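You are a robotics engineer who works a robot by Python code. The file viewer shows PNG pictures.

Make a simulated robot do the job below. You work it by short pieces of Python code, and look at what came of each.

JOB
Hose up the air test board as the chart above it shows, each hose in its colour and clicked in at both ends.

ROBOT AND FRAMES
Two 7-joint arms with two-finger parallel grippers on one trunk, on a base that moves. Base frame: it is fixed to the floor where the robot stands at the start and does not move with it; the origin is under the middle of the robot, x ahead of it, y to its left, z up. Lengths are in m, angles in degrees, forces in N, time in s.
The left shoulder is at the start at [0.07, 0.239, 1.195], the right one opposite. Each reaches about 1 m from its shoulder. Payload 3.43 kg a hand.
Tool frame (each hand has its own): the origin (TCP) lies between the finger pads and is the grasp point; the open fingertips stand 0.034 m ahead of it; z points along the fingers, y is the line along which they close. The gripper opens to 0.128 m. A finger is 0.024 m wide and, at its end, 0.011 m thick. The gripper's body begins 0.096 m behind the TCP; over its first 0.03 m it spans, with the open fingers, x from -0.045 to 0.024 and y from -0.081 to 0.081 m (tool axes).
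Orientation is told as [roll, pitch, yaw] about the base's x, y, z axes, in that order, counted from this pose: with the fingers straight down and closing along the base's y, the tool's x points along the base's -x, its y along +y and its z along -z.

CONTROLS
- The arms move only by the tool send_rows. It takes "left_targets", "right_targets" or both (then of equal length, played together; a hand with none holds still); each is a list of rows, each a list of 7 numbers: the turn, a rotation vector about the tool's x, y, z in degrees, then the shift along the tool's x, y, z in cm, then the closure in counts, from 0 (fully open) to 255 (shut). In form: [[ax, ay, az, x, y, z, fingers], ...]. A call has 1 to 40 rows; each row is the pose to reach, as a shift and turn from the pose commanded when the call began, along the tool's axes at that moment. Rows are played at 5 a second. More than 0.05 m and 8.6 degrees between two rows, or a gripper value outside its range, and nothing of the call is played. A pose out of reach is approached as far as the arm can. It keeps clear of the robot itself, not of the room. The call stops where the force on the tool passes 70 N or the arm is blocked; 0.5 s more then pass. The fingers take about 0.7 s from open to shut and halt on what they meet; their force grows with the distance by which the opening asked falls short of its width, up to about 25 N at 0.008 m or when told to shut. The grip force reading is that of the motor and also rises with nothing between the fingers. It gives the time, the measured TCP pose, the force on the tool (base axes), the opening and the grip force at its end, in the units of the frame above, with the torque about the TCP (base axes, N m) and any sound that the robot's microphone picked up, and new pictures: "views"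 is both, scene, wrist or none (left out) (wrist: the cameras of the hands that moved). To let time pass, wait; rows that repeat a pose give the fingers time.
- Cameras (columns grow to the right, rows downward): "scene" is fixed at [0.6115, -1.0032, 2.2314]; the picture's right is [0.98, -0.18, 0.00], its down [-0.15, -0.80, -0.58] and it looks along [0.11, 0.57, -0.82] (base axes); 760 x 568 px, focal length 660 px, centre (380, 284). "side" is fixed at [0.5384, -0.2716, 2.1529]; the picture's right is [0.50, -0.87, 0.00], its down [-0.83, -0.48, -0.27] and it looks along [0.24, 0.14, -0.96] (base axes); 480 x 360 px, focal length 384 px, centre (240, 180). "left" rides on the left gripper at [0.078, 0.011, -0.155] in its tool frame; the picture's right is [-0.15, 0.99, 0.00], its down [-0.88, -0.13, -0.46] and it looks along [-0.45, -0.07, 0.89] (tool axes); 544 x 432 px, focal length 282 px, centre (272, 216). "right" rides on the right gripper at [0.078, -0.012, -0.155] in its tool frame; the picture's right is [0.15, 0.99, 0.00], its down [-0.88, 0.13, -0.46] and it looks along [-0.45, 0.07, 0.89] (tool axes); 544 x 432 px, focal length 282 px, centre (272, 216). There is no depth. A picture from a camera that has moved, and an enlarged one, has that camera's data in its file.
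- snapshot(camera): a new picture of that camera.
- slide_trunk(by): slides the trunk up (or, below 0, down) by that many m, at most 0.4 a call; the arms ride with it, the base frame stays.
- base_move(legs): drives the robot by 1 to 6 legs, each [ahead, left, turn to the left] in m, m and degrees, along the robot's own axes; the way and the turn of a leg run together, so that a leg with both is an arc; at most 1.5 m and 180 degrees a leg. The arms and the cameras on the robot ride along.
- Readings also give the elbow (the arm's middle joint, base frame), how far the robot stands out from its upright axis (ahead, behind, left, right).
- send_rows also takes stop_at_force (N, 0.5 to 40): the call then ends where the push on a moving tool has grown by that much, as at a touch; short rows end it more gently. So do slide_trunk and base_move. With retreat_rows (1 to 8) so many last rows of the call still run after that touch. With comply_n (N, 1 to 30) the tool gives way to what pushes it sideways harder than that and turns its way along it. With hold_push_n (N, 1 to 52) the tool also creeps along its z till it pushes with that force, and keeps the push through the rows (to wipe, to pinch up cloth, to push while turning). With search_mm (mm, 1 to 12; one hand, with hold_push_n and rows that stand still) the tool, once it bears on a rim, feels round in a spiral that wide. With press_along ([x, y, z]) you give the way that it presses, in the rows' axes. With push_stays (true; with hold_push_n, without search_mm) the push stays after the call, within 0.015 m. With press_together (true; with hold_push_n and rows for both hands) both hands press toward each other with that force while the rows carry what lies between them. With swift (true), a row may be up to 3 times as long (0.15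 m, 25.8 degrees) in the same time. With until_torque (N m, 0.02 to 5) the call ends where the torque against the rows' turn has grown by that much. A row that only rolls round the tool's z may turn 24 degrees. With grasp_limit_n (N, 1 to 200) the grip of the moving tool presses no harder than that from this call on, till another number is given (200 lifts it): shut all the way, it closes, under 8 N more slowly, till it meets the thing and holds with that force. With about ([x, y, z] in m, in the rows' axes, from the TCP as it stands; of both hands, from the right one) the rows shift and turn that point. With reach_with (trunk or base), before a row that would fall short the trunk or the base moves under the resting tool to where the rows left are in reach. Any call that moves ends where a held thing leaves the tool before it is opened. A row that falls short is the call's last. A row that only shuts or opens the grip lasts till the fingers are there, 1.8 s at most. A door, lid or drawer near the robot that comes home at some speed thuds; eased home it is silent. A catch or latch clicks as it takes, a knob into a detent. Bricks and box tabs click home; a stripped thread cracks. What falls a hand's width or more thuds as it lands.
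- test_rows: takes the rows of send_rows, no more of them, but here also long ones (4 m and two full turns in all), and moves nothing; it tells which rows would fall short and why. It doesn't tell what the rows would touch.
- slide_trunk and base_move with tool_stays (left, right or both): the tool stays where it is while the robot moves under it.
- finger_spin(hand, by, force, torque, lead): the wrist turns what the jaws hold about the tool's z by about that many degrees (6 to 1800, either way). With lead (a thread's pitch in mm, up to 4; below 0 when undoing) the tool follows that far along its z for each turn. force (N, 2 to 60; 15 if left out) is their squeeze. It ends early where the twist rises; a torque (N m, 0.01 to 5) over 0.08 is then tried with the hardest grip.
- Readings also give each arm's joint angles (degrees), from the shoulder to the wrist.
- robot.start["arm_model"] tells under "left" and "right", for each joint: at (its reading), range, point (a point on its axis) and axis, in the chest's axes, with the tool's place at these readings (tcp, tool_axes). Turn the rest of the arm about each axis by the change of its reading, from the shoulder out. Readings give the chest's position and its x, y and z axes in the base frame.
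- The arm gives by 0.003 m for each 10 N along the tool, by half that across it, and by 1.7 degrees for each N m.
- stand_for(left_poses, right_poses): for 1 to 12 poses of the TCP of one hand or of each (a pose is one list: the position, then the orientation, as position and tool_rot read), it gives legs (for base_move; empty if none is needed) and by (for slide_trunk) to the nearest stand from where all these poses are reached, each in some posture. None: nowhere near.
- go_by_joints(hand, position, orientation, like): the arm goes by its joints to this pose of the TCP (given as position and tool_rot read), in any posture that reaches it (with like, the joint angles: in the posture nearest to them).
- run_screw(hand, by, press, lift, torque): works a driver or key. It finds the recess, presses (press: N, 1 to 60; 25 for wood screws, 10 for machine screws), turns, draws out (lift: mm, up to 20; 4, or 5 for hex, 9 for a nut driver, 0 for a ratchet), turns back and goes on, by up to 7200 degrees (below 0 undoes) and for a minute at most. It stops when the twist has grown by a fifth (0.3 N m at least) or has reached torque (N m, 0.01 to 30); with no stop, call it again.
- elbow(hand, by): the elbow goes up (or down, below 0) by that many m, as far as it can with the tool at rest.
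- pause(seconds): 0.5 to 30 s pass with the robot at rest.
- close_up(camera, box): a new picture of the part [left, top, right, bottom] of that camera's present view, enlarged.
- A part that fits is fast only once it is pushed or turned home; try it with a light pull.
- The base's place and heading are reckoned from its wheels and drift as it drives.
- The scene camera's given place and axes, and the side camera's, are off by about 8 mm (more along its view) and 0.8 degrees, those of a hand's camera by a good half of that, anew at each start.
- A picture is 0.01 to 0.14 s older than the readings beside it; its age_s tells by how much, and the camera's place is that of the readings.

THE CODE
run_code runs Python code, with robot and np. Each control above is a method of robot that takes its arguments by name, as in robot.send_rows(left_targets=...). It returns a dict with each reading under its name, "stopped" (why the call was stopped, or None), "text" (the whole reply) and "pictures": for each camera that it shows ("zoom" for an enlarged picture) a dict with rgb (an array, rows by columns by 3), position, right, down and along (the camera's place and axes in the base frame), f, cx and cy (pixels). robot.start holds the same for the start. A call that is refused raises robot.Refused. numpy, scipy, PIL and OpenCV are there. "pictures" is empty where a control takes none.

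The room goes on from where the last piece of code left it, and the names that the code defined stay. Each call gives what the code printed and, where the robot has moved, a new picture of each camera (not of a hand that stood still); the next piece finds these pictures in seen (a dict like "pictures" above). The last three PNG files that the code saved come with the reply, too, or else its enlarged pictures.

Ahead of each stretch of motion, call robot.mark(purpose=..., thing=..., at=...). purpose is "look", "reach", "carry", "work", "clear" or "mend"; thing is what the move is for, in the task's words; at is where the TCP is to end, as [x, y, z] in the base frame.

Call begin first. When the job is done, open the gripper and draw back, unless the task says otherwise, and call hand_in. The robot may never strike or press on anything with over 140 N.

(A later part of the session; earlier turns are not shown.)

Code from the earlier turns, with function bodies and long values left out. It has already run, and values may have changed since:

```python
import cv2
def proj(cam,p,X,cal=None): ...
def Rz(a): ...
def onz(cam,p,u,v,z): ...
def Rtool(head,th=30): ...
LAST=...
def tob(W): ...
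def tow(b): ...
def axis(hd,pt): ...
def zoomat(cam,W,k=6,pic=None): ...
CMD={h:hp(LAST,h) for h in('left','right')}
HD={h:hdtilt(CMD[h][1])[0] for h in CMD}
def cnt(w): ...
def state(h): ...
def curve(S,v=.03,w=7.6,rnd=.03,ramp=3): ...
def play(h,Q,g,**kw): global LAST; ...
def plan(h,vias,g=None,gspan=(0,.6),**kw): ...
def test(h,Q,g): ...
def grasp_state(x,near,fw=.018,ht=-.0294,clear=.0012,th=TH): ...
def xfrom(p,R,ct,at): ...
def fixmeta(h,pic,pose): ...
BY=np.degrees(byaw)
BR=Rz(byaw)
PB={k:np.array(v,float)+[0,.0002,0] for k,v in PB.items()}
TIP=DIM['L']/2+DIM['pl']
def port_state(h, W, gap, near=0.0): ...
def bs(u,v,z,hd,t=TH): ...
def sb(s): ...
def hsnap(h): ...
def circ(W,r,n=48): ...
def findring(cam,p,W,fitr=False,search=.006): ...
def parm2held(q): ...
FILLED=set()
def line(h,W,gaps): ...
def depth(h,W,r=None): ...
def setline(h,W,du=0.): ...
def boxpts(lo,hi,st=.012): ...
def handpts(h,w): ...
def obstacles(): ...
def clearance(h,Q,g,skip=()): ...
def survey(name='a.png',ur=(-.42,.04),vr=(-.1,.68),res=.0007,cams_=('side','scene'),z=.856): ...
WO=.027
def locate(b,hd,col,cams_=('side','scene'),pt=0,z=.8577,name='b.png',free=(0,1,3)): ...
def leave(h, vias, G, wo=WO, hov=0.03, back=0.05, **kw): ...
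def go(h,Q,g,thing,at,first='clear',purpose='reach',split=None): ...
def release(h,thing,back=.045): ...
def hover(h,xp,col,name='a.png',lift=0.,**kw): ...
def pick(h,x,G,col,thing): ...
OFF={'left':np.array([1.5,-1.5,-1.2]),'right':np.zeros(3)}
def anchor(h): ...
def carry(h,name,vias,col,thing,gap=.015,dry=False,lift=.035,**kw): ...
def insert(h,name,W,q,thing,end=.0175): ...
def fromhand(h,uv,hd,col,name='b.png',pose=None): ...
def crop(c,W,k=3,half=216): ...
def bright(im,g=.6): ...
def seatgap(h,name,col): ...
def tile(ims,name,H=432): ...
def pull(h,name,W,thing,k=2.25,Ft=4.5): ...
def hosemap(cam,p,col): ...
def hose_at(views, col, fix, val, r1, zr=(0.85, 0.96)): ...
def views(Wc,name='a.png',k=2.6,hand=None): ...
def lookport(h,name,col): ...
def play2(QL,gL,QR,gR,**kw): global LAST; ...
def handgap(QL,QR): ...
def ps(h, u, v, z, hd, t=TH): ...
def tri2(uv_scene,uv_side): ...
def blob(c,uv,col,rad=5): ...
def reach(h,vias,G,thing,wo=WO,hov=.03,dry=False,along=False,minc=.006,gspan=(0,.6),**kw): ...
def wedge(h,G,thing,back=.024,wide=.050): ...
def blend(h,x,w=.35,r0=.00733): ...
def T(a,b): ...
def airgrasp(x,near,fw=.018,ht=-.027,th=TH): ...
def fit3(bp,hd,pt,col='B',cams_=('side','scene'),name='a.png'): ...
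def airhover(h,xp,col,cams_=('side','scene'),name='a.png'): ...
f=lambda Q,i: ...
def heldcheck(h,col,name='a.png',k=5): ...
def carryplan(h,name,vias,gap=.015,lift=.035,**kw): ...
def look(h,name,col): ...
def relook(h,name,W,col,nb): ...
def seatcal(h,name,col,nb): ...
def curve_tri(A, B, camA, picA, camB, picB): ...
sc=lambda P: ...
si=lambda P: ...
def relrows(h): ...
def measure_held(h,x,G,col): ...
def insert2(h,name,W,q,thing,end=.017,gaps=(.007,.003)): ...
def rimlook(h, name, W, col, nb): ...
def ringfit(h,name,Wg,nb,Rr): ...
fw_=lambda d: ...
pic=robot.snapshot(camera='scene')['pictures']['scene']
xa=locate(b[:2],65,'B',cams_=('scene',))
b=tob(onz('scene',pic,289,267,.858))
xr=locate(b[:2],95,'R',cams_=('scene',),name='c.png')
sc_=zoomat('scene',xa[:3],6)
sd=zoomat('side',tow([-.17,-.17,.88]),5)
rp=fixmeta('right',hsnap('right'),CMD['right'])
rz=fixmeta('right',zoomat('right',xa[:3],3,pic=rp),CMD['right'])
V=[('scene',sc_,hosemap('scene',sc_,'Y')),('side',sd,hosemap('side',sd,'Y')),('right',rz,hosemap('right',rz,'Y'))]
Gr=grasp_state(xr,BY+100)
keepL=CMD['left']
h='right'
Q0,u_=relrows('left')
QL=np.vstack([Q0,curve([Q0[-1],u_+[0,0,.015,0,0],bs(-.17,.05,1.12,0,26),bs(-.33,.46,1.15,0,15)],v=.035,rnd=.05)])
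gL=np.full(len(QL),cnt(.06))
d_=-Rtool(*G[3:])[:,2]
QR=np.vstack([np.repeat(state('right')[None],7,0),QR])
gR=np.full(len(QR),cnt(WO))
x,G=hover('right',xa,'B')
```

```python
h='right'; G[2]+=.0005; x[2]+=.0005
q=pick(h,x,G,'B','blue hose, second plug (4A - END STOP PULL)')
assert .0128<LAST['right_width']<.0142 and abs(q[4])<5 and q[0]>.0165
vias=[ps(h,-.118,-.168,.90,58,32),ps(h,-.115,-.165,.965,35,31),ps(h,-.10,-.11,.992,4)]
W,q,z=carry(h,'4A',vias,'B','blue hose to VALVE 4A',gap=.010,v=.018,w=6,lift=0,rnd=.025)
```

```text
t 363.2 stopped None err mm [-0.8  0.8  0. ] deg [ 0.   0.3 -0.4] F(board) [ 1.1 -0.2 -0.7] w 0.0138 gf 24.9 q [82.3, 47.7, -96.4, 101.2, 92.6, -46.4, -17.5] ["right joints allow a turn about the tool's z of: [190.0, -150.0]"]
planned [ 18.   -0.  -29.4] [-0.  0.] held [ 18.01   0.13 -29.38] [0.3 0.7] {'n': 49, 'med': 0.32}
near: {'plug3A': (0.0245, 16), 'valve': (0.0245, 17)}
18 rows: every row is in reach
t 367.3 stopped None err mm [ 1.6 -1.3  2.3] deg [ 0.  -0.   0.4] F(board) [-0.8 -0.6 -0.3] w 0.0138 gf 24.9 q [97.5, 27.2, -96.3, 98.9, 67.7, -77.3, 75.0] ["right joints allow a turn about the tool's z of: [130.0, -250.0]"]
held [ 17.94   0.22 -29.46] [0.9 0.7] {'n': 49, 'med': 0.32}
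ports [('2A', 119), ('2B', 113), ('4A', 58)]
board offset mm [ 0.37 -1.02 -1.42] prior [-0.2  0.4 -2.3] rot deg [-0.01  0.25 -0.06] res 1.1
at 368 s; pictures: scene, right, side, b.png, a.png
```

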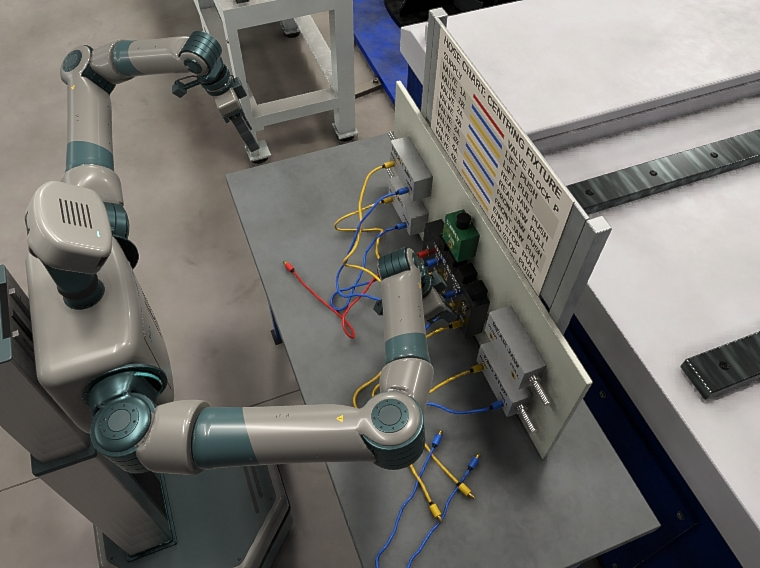

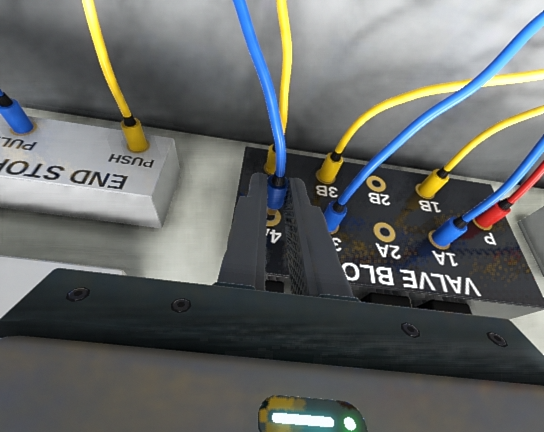

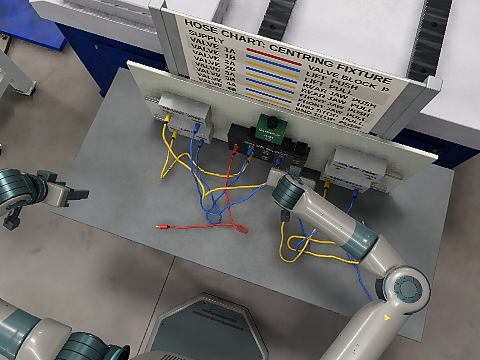

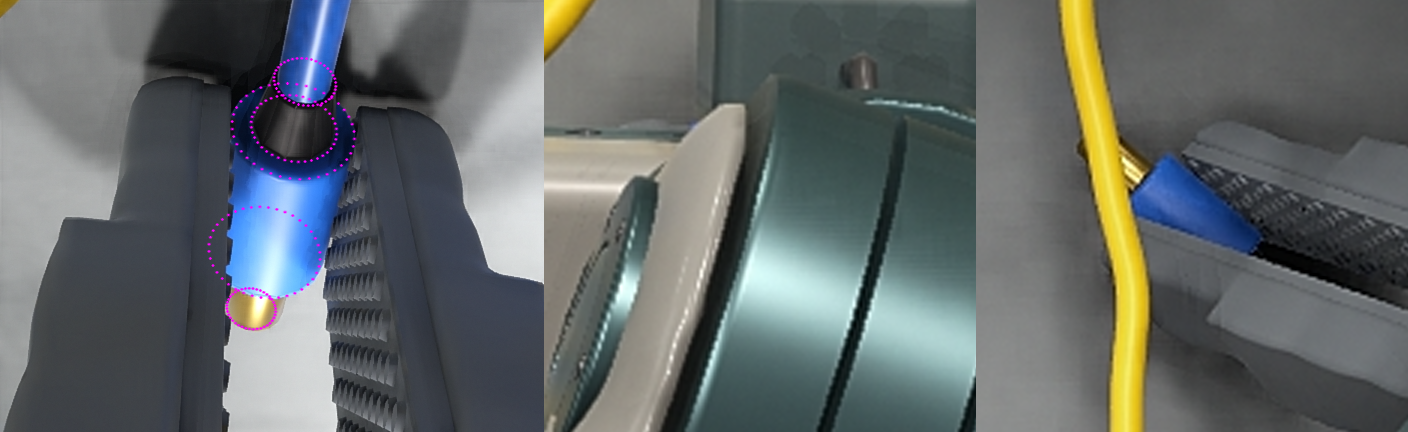

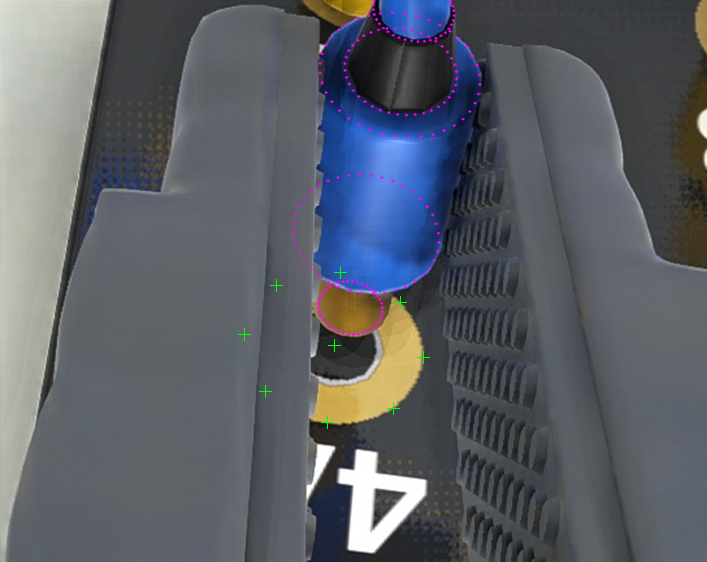

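```python
def xcheck(h,name,W,q,name_png='b.png',k=5):
    q=q.copy(); q[3]=0; p,R=CMD[h]; xx=xfrom(p,R,*parm2held(q)); a=axis(xx[3],xx[4]); e1=R[:,1]; e2=np.cross(a,e1); ims=[]
    for c in('scene','side'):
        zz=zoomat(c,W); d,im=findring(c,zz,W,search=.005)
        sh=(d['W']-W) if d and d['inl']>25 else np.zeros(3); print(c,d and d['inl'],(sh@BR*1000).round(1))
        im=bright(cv2.resize(zz['rgb'].astype(np.uint8),None,fx=k,fy=k,interpolation=cv2.INTER_CUBIC)).copy(); P=lambda X:tuple(int(v) for v in proj(c,zz,X+sh)*k)
        for s,rr in((.0125,.00733),(TIP,.0033)):
            for t in np.linspace(0,2*np.pi,40): cv2.circle(im,P(xx[:3]+a*s+rr*(np.cos(t)*e1+np.sin(t)*e2)),1,(255,0,255),-1)
        for X in circ(W,.00963,40): cv2.circle(im,P(X),1,(0,255,0),-1)
        u=np.array(P(W-BR[:,0]*.012)); ims.append(np.pad(im,((350,350),(350,350),(0,0)))[u[1]:u[1]+700,u[0]:u[0]+700])
    tile(ims,name_png,700)
xcheck(h,'4A',W,q)
```

```text
scene 41 [ 0.   1.9 -0.2]
side 44 [0.  1.  1.1]
at 368 s; pictures: b.png
```

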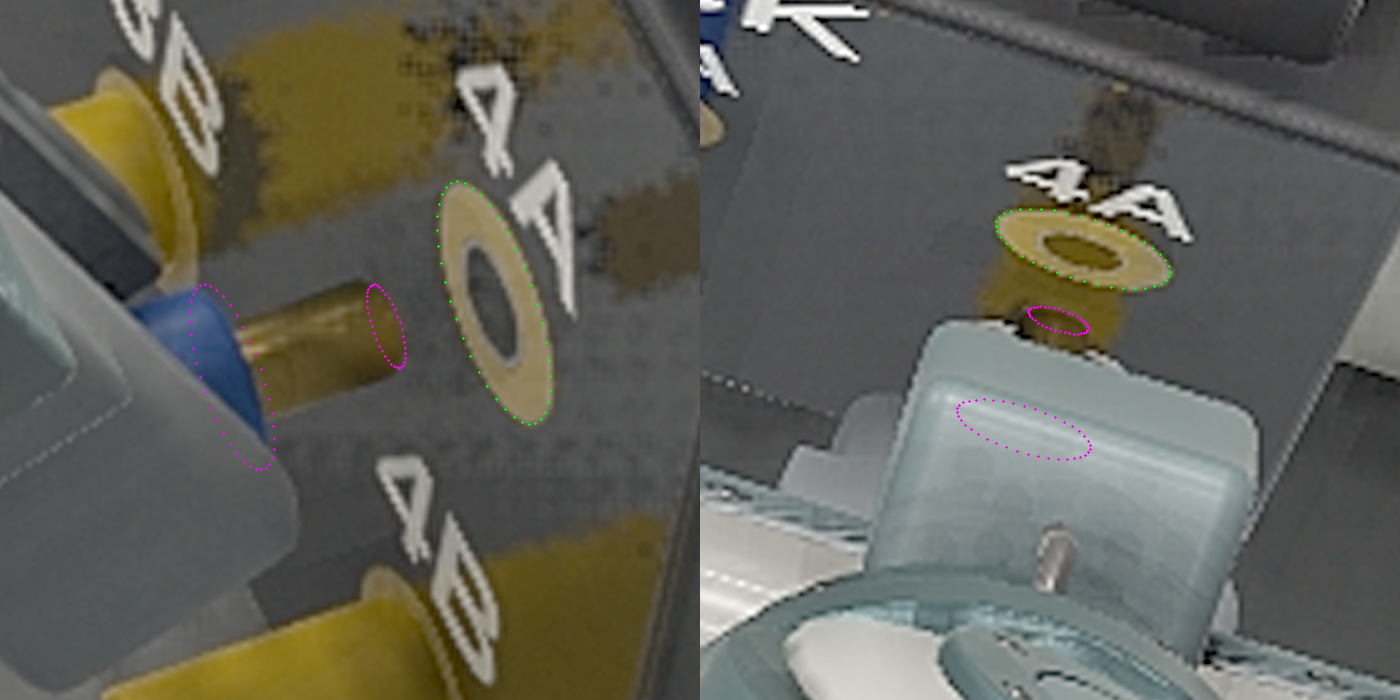

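```python
ok=insert2(h,'4A',W,q,'blue hose into VALVE 4A',end=.0172,gaps=(.0065,.003)); print(ok)
views(tow([-.2,-.35,.87]),'a.png',2.6)
```

```text
t 370.4 stopped None err mm [-1.5 -1.6  1.8] deg [-0.3  0.4  0.3] F(board) [-7.6 -0.5  0.1] w 0.0138 gf 25.2 q [96.7, 25.7, -95.8, 93.2, 68.6, -76.2, 70.9] ["right joints allow a turn about the tool's z of: [140.0, -250.0]", 'heard: snap']
tip rel. port [15.47 -1.49  1.49]
t 371.2 stopped None err mm [ 4.1 -1.6  1.4] deg [ 0.1 -0.2  0.4] F(board) [ 5.9 -0.2 -3.4] w 0.0138 gf 25.2 q [96.7, 26.1, -95.8, 94.4, 67.7, -76.3, 71.9] ["right joints allow a turn about the tool's z of: [140.0, -250.0]"]
pull 5.9 N (mean [4.52, 0.49, -2.4]), moved -0.05 mm -> HOLDS
True
at 371 s; pictures: scene, right, side, b.png, a.png
```

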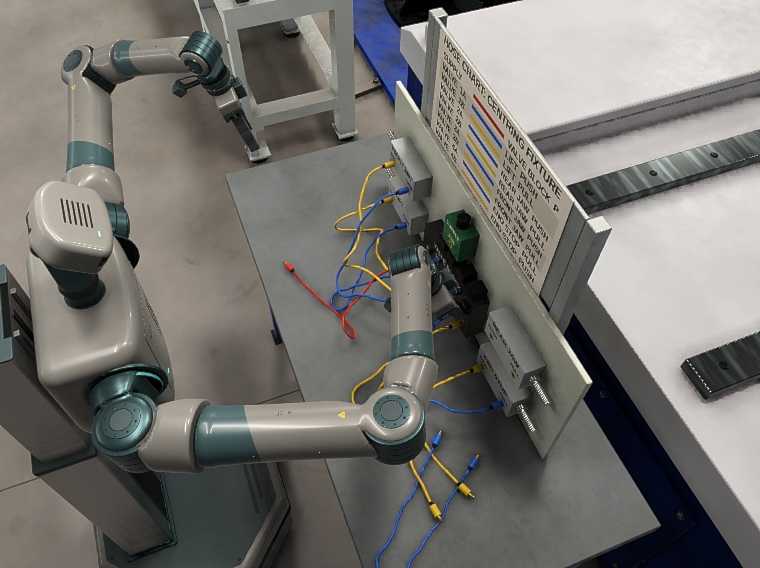

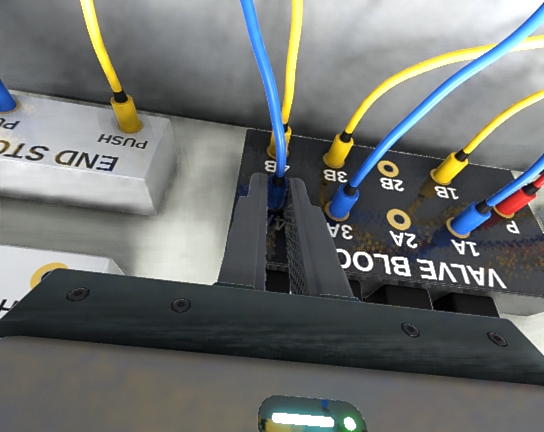

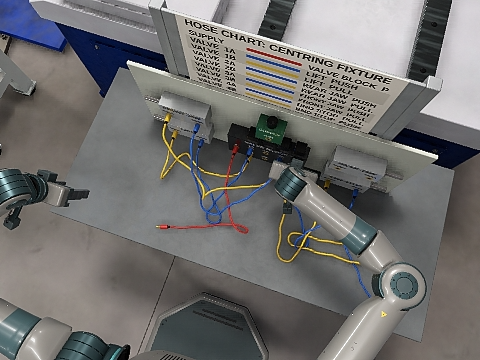

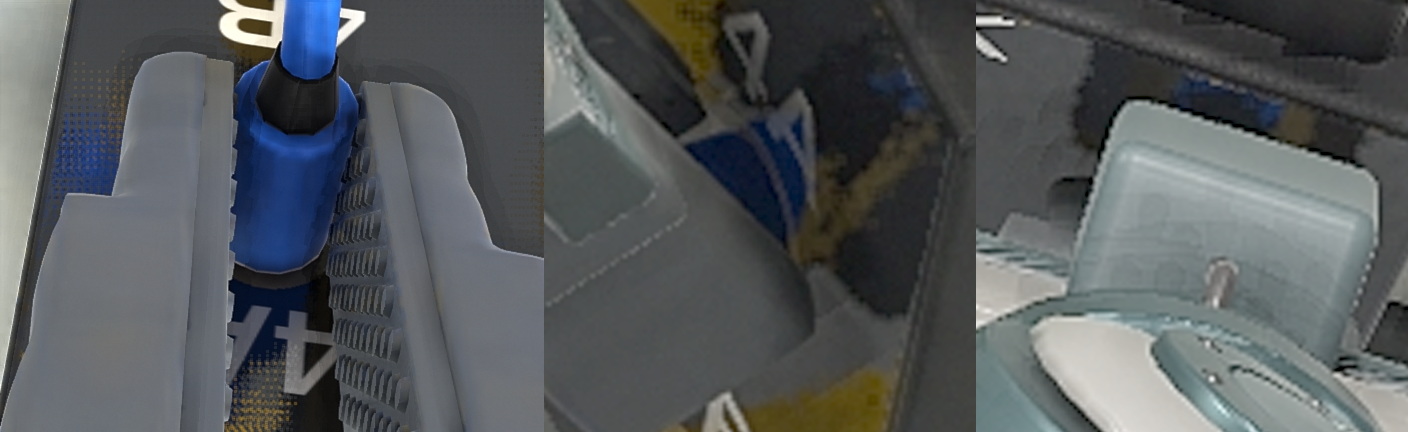

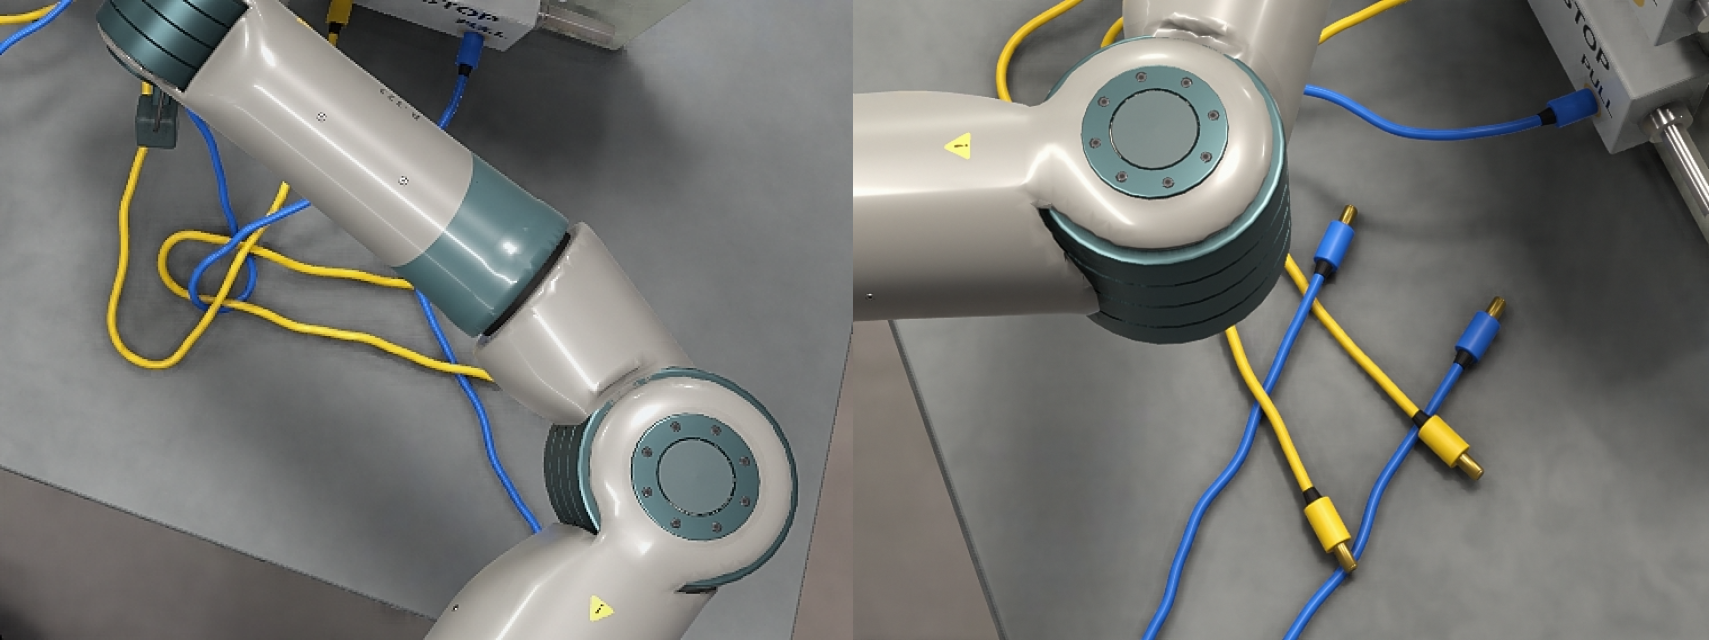

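```python
pic=robot.snapshot(camera='scene')['pictures']['scene']; b=tob(onz('scene',pic,435,511,.858)); xp=locate(b[:2],-78,'Y',cams_=('scene',))
G=grasp_state(xp,BY-78); print(sb(G))
Q0,u_=relrows(h); CMD[h]=(CMD[h][0]-BR[:,0]*.002,CMD[h][1])
Q=np.vstack([Q0,curve([Q0[-1],u_,bs(-.17,-.27,1.07,-35,30),G+[0,0,.09,6,0],G+[0,0,.03,0,0]],v=.033,rnd=.04)]); g=np.full(len(Q),cnt(WO))
clearance(h,np.vstack([Q[3:],G]),np.r_[g[3:],g[-1]]); far=G+np.r_[axis(G[3],0)*.12+[0,0,.04],0,0]
t=test(h,np.vstack([Q,G,far]),np.r_[g,g[-1],g[-1]]); assert 'every row' in t
robot.mark(purpose='reach',thing='yellow hose, first plug (2B - REAR JAW PULL)',at=G[:3].tolist()); r=play(h,Q,g)
x,G=hover(h,xp,'Y')
```

```text
plug [-0.2187 -0.4567  0.8577] -84.1 0.0 {'n': [66], 'med': 0.042072978742874946}
[ -0.2206  -0.4388   0.8871 -84.0567  30.    ]
near: {'valve': (0.0162, 0), 'plug4A': (0.0152, 0), 'plug3A': (0.0253, 0)}
23 rows: every row is in reach
t 376.0 stopped None err mm [-2.7  1.4  1.1] deg [-0.1  0.4 -0.1] F(board) [ 0.  -0.5 -0.4] w 0.0268 gf 0.1 q [92.5, 56.2, -104.6, 113.9, 68.1, -102.0, 142.1] ["right joints allow a turn about the tool's z of: [30.0, -320.0]"]
plug [-0.216  -0.4615  0.8571] -83.6 -2.2 r 7.48 {'n': [67], 'med': 0.024771854710277406} move [  2.7  -5.9 -30. ] [ 0.5 -2.2]
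at 376 s; pictures: scene, right, side, b.png, a.png
```

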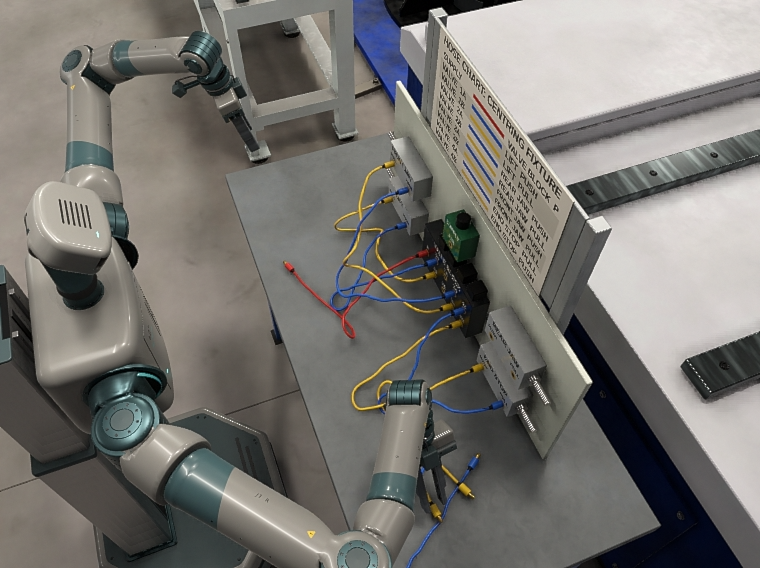

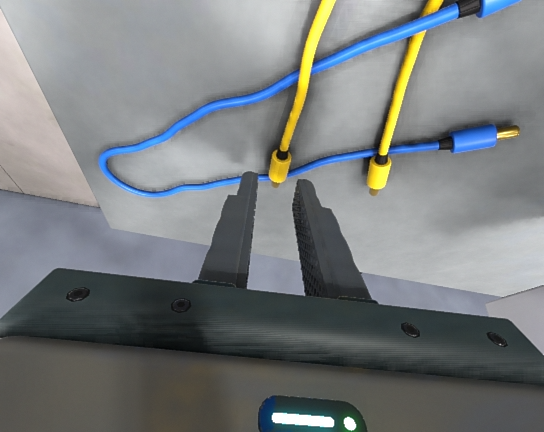

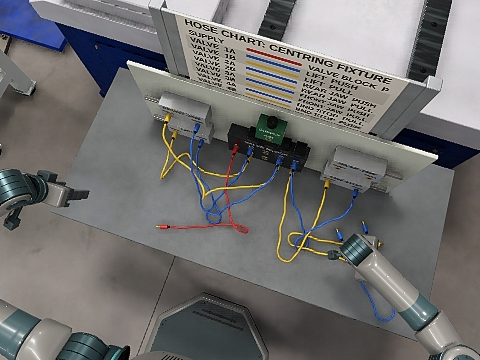

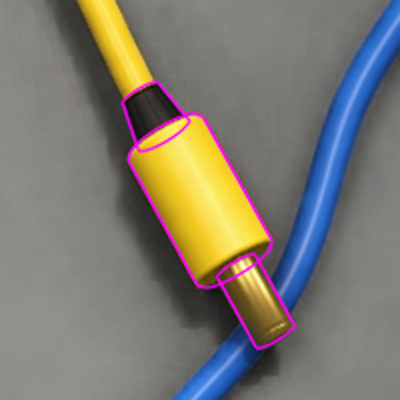

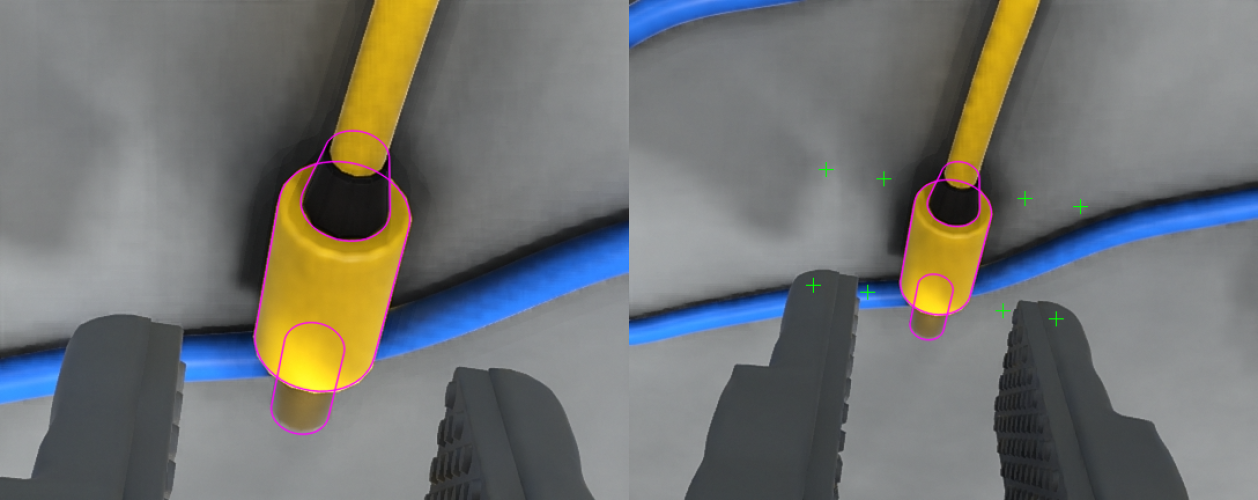

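```python
x=blend(h,x,w=.85,r0=.00738); print(tob(x[:3])); G=grasp_state(x,HD[h],ht=-.0283,clear=-.0003); print(sb(G))
q=pick(h,x,G,'Y','yellow hose, first plug (2B - REAR JAW PULL)')
assert .0128<LAST['right_width']<.0142 and abs(q[4])<5 and q[0]>.0165
anchor(h); s0=state(h); S=s0+np.r_[BR@np.array([0.0,-.115,.07]),10,0]
Q,g=plan(h,[s0+[0,0,.025,0,0]+np.r_[-BR[:,1]*.005,0,0],S],v=.015,ramp=2)
robot.mark(purpose='carry',thing='yellow hose: draw it out of the blue loop',at=S[:3].tolist()); r=play(h,Q,g)
views(tow([-.2,-.33,.87]),'a.png',2.6)
```

```text
[-0.2164 -0.4595  0.8589]
[ -0.2183  -0.4427   0.8879 -83.5625  27.8212]
t 377.6 stopped None err mm [-3.4  2.5  1.8] deg [-0.   0.1 -0.2] F(board) [ 0.   0.7 -0.1] w 0.0136 gf 25.2 q [89.4, 56.9, -104.6, 112.6, 66.3, -97.9, 141.1] ["right joints allow a turn about the tool's z of: [30.0, -320.0]"]
planned [ 18.   -0.  -28.3] [0. 0.] held [ 17.02   0.28 -29.56] [-0.4  0.2] {'n': 49, 'med': 0.35}
t 380.5 stopped None err mm [ 2.9 -1.3  0.2] deg [0.3 0.3 0.1] F(board) [0.2 1.3 0.1] w 0.0136 gf 25.3 q [96.3, 70.9, -101.9, 110.2, 64.6, -94.7, 113.2] ["right joints allow a turn about the tool's z of: [60.0, -290.0]"]
at 380 s; pictures: scene, right, side, b.png, a.png
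```

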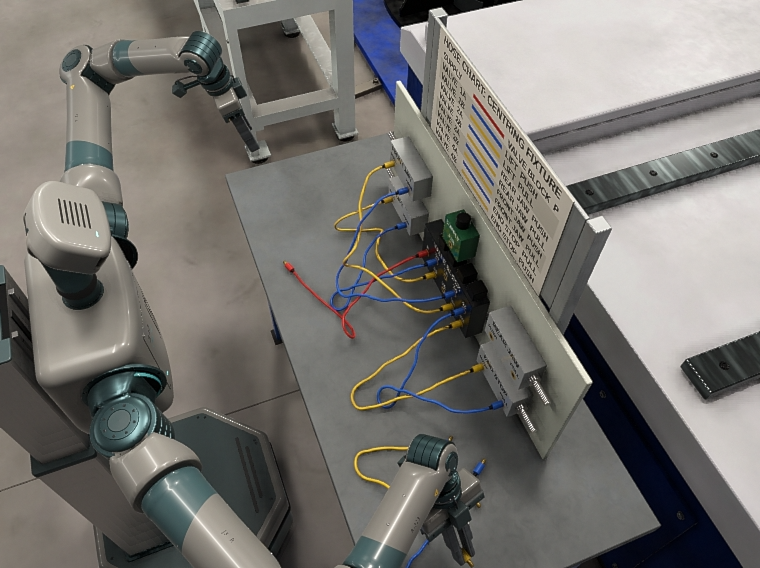

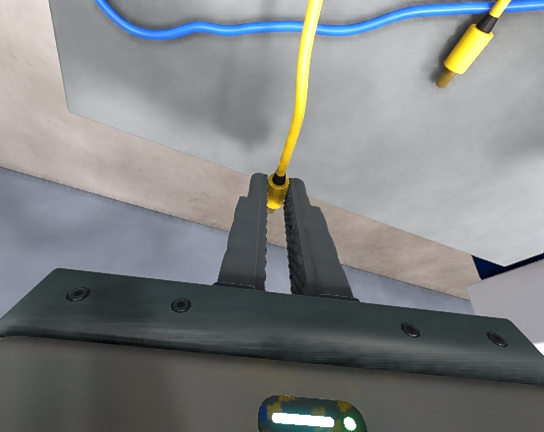

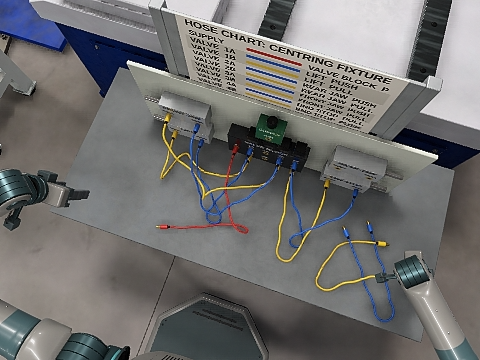

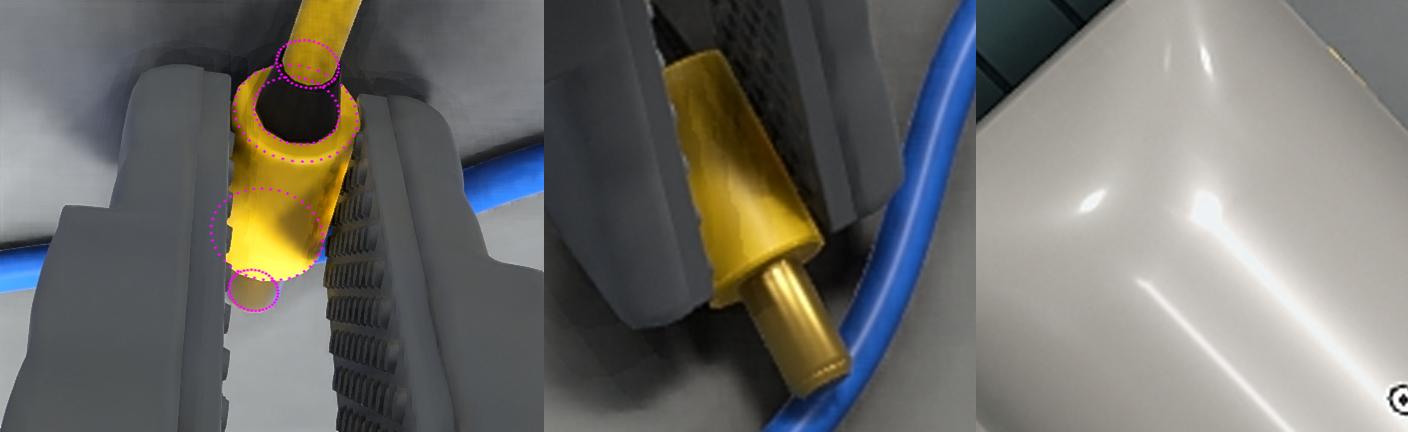

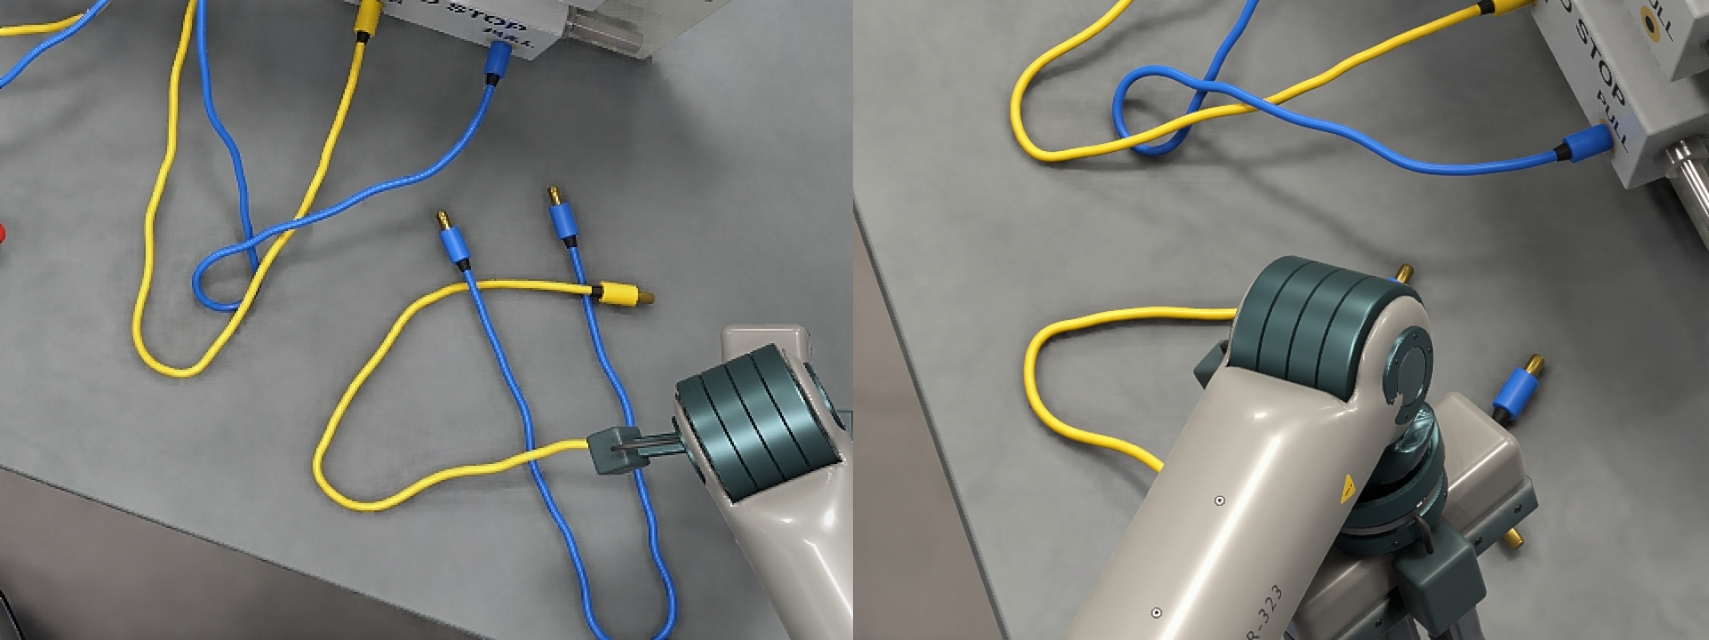

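```python
Wc=tow([-.11,0,.95]); sc_=zoomat('scene',Wc,6); sd=zoomat('side',Wc,6)
for col,zr in(('B',(.93,1.0)),('Y',(.88,.95))):
    V=[('scene',sc_,hosemap('scene',sc_,col)),('side',sd,hosemap('side',sd,col))]
    for u_ in(-.06,-.08,-.10,-.12,-.14,-.16): print(col,hose_at(V,col,0,u_,(-.065,.035),zr))
tile([sc_['rgb'].astype(np.uint8),sd['rgb'].astype(np.uint8)],'a.png',650)
```

```text
B (array([-0.06  , -0.0465,  0.9825]), 2.8)
B (array([-0.08  , -0.0405,  0.9805]), 2.8)
B (array([-0.1  , -0.03 ,  0.975]), 2.9)
B (array([-0.12  , -0.0115,  0.966 ]), 2.8)
B (array([-0.14  ,  0.002 ,  0.9565]), 3.0)
B (array([-0.16  ,  0.02  ,  0.9445]), 3.0)
Y (array([-0.06  , -0.0205,  0.895 ]), -4.6)
Y (array([-0.08 , -0.026,  0.922]), 1.7)
Y (array([-0.1  , -0.005,  0.931]), 2.6)
Y (array([-0.12  ,  0.0345,  0.9405]), 2.0)
Y (array([-0.14  ,  0.0345,  0.9495]), -11.8)
Y (array([-0.16  ,  0.0345,  0.9495]), -28.7)
at 380 s; pictures: a.png
```

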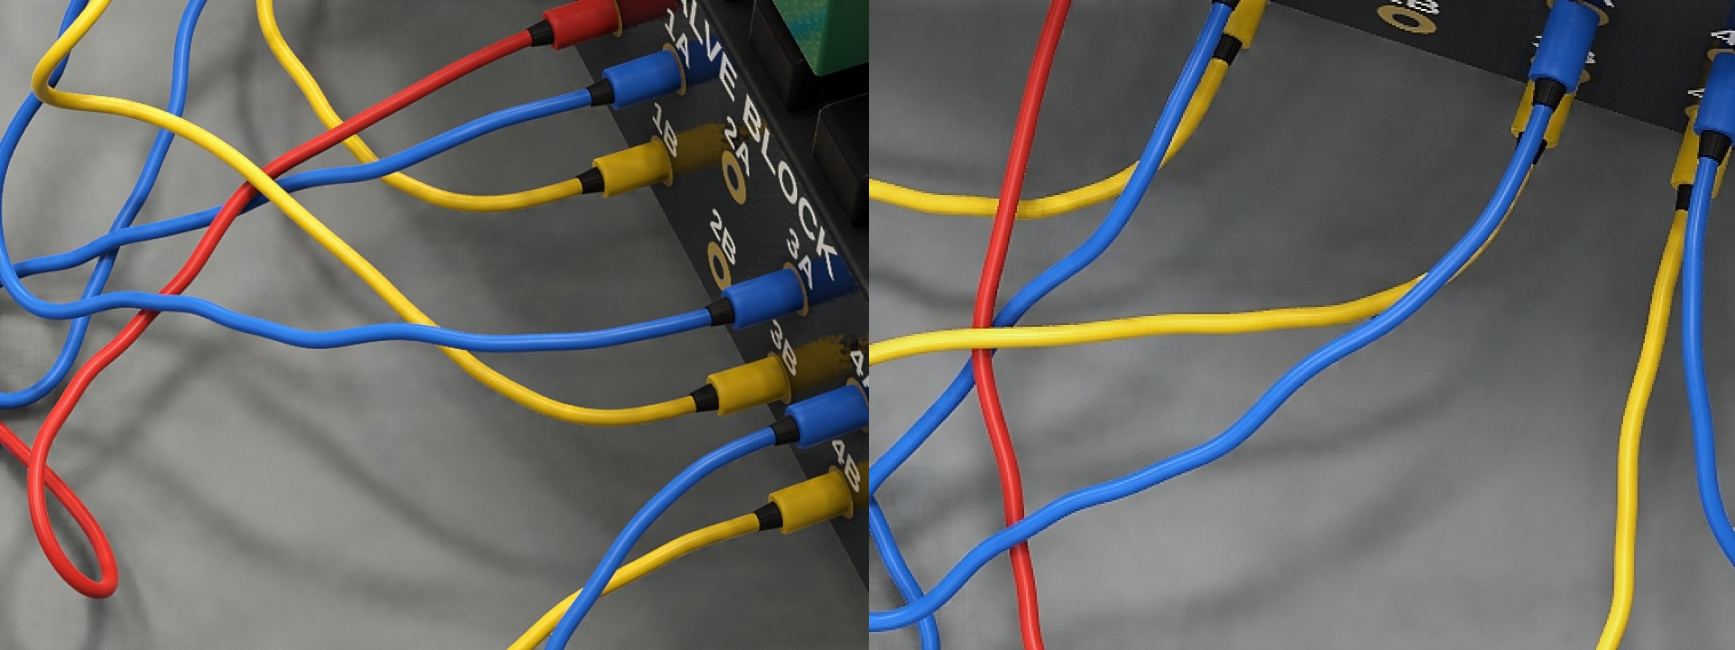

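```python
def carry_down(h,name,vias,col,thing,gap=.010,top=.09,dry=False,**kw):
    S=port_state(h,tow(PB[name]+OFF[h]*1e-3),gap); bk=lambda d,up:S+np.r_[-BR[:,0]*d+[0,0,up],0,0]
    Q,g=plan(h,list(vias)+[bk(.024,top),bk(.019,.002)],**kw); Q=np.vstack([Q[:-1],bk(.0175,.002),bk(.012,0),bk(.005,0),S]); g=np.full(len(Q),255.)
    c=clearance(h,Q,g); t=test(h,Q,g)
    if dry: return
    assert 'every row' in t and all(v[0]>.006 for v in c.values())
    robot.mark(purpose='carry',thing=thing,at=S[:3].tolist()); r=play(h,Q,g); return look(h,name,col)
anchor(h)
vias=[ps(h,-.20,-.48,1.06,-48,30),ps(h,-.16,-.27,1.13,-15,30),ps(h,-.10,-.05,1.10,0,30)]
W,q,z=carry_down(h,'2B',vias,'Y','yellow hose to VALVE 2B',v=.026,w=6,rnd=.04)
xcheck(h,'2B',W,q)
```

```text
near: {'plug1A': (0.0187, 35), 'plug3A': (0.0163, 34), 'plug3B': (0.0223, 32), 'plug1B': (0.0247, 35), 'valve': (0.0236, 35)}
36 rows: every row is in reach
t 388.1 stopped None err mm [-1.  -0.2 -3.9] deg [-0.1  0.2  0. ] F(board) [-0.9 -0.3 -0.2] w 0.0138 gf 25.2 q [93.6, 14.4, -99.5, 91.5, 63.4, -76.0, 82.8] ["right joints allow a turn about the tool's z of: [150.0, -260.0]"]
held [ 17.     0.36 -29.58] [0.1 0.1] {'n': 49, 'med': 0.36}
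ports [('2B', 73)]
board offset mm [ 2.32 -1.11  3.02] prior [ 2.4 -0.7  3.9] rot deg [0. 0. 0.] res 0.0
scene None [0. 0. 0.]
side None [0. 0. 0.]
at 388 s; pictures: scene, right, side, a.png, b.png
```

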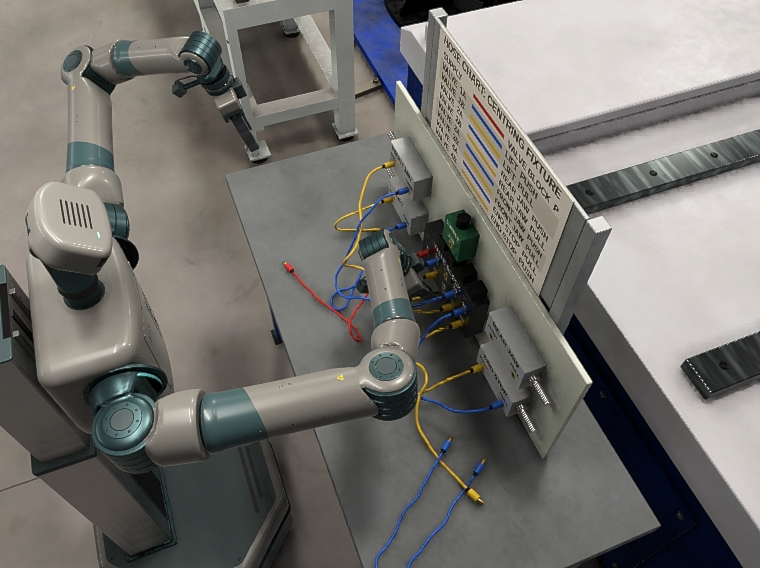

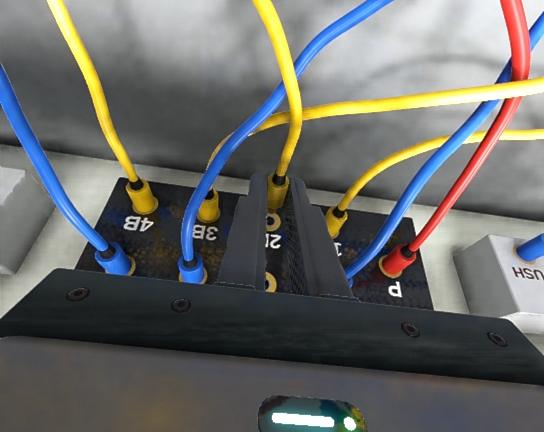

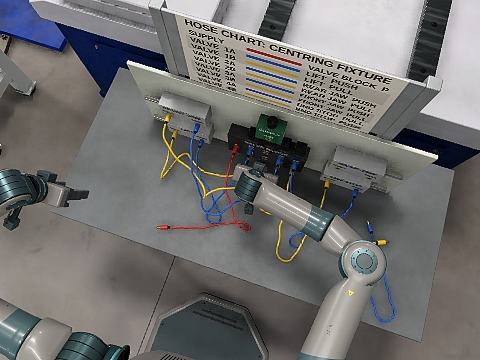

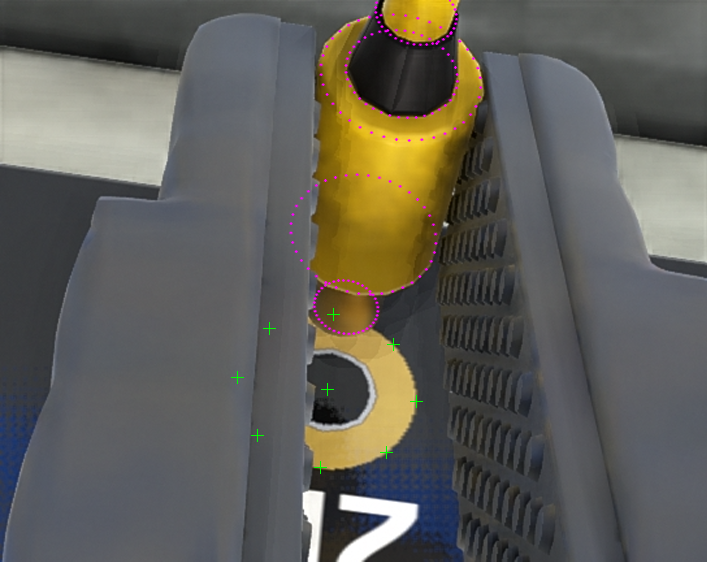

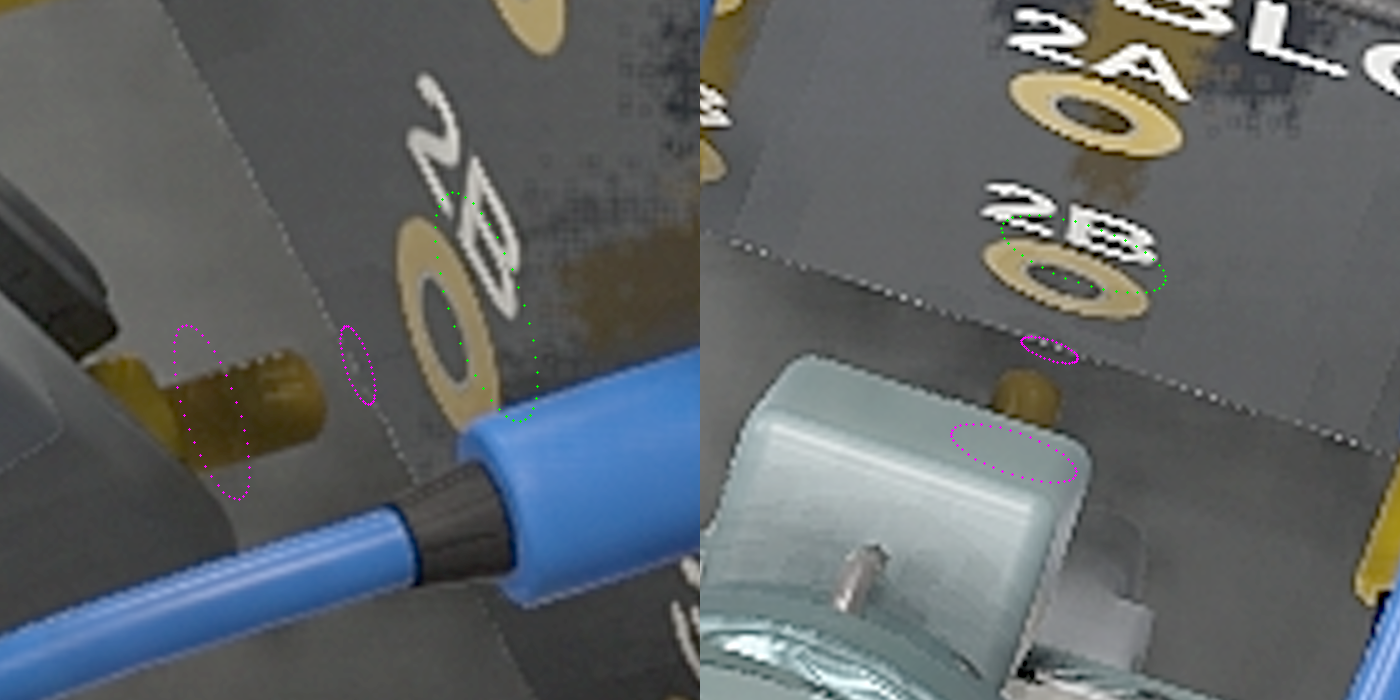

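```python
W=W+BR@np.array([.0007,0,-.0003]); ok=insert2(h,'2B',W,q,'yellow hose into VALVE 2B',end=.0172,gaps=(.009,.006,.003)); print(ok)
views(tow([-.2,-.35,.87]),'a.png',2.6)
```

```text
t 391.2 stopped None err mm [-4.2  1.7 -3.6] deg [-0.3  0.8 -0. ] F(board) [-8.7 -0.7 -0.9] w 0.0138 gf 25.6 q [94.0, 13.0, -99.8, 85.3, 65.8, -73.8, 78.1] ["right joints allow a turn about the tool's z of: [150.0, -250.0]", 'heard: snap']
tip rel. port [12.54  1.62 -4.28]
t 392.0 stopped None err mm [ 1.5  1.6 -4. ] deg [-0.1 -0.1 -0.1] F(board) [ 7.5  1.1 -2.3] w 0.0138 gf 25.1 q [94.1, 13.4, -100.0, 86.9, 64.4, -73.9, 79.7] ["right joints allow a turn about the tool's z of: [150.0, -260.0]"]
pull 7.5 N (mean [4.87, 2.21, -2.23]), moved 0.17 mm -> HOLDS
True
at 392 s; pictures: scene, right, side, b.png, a.png
```

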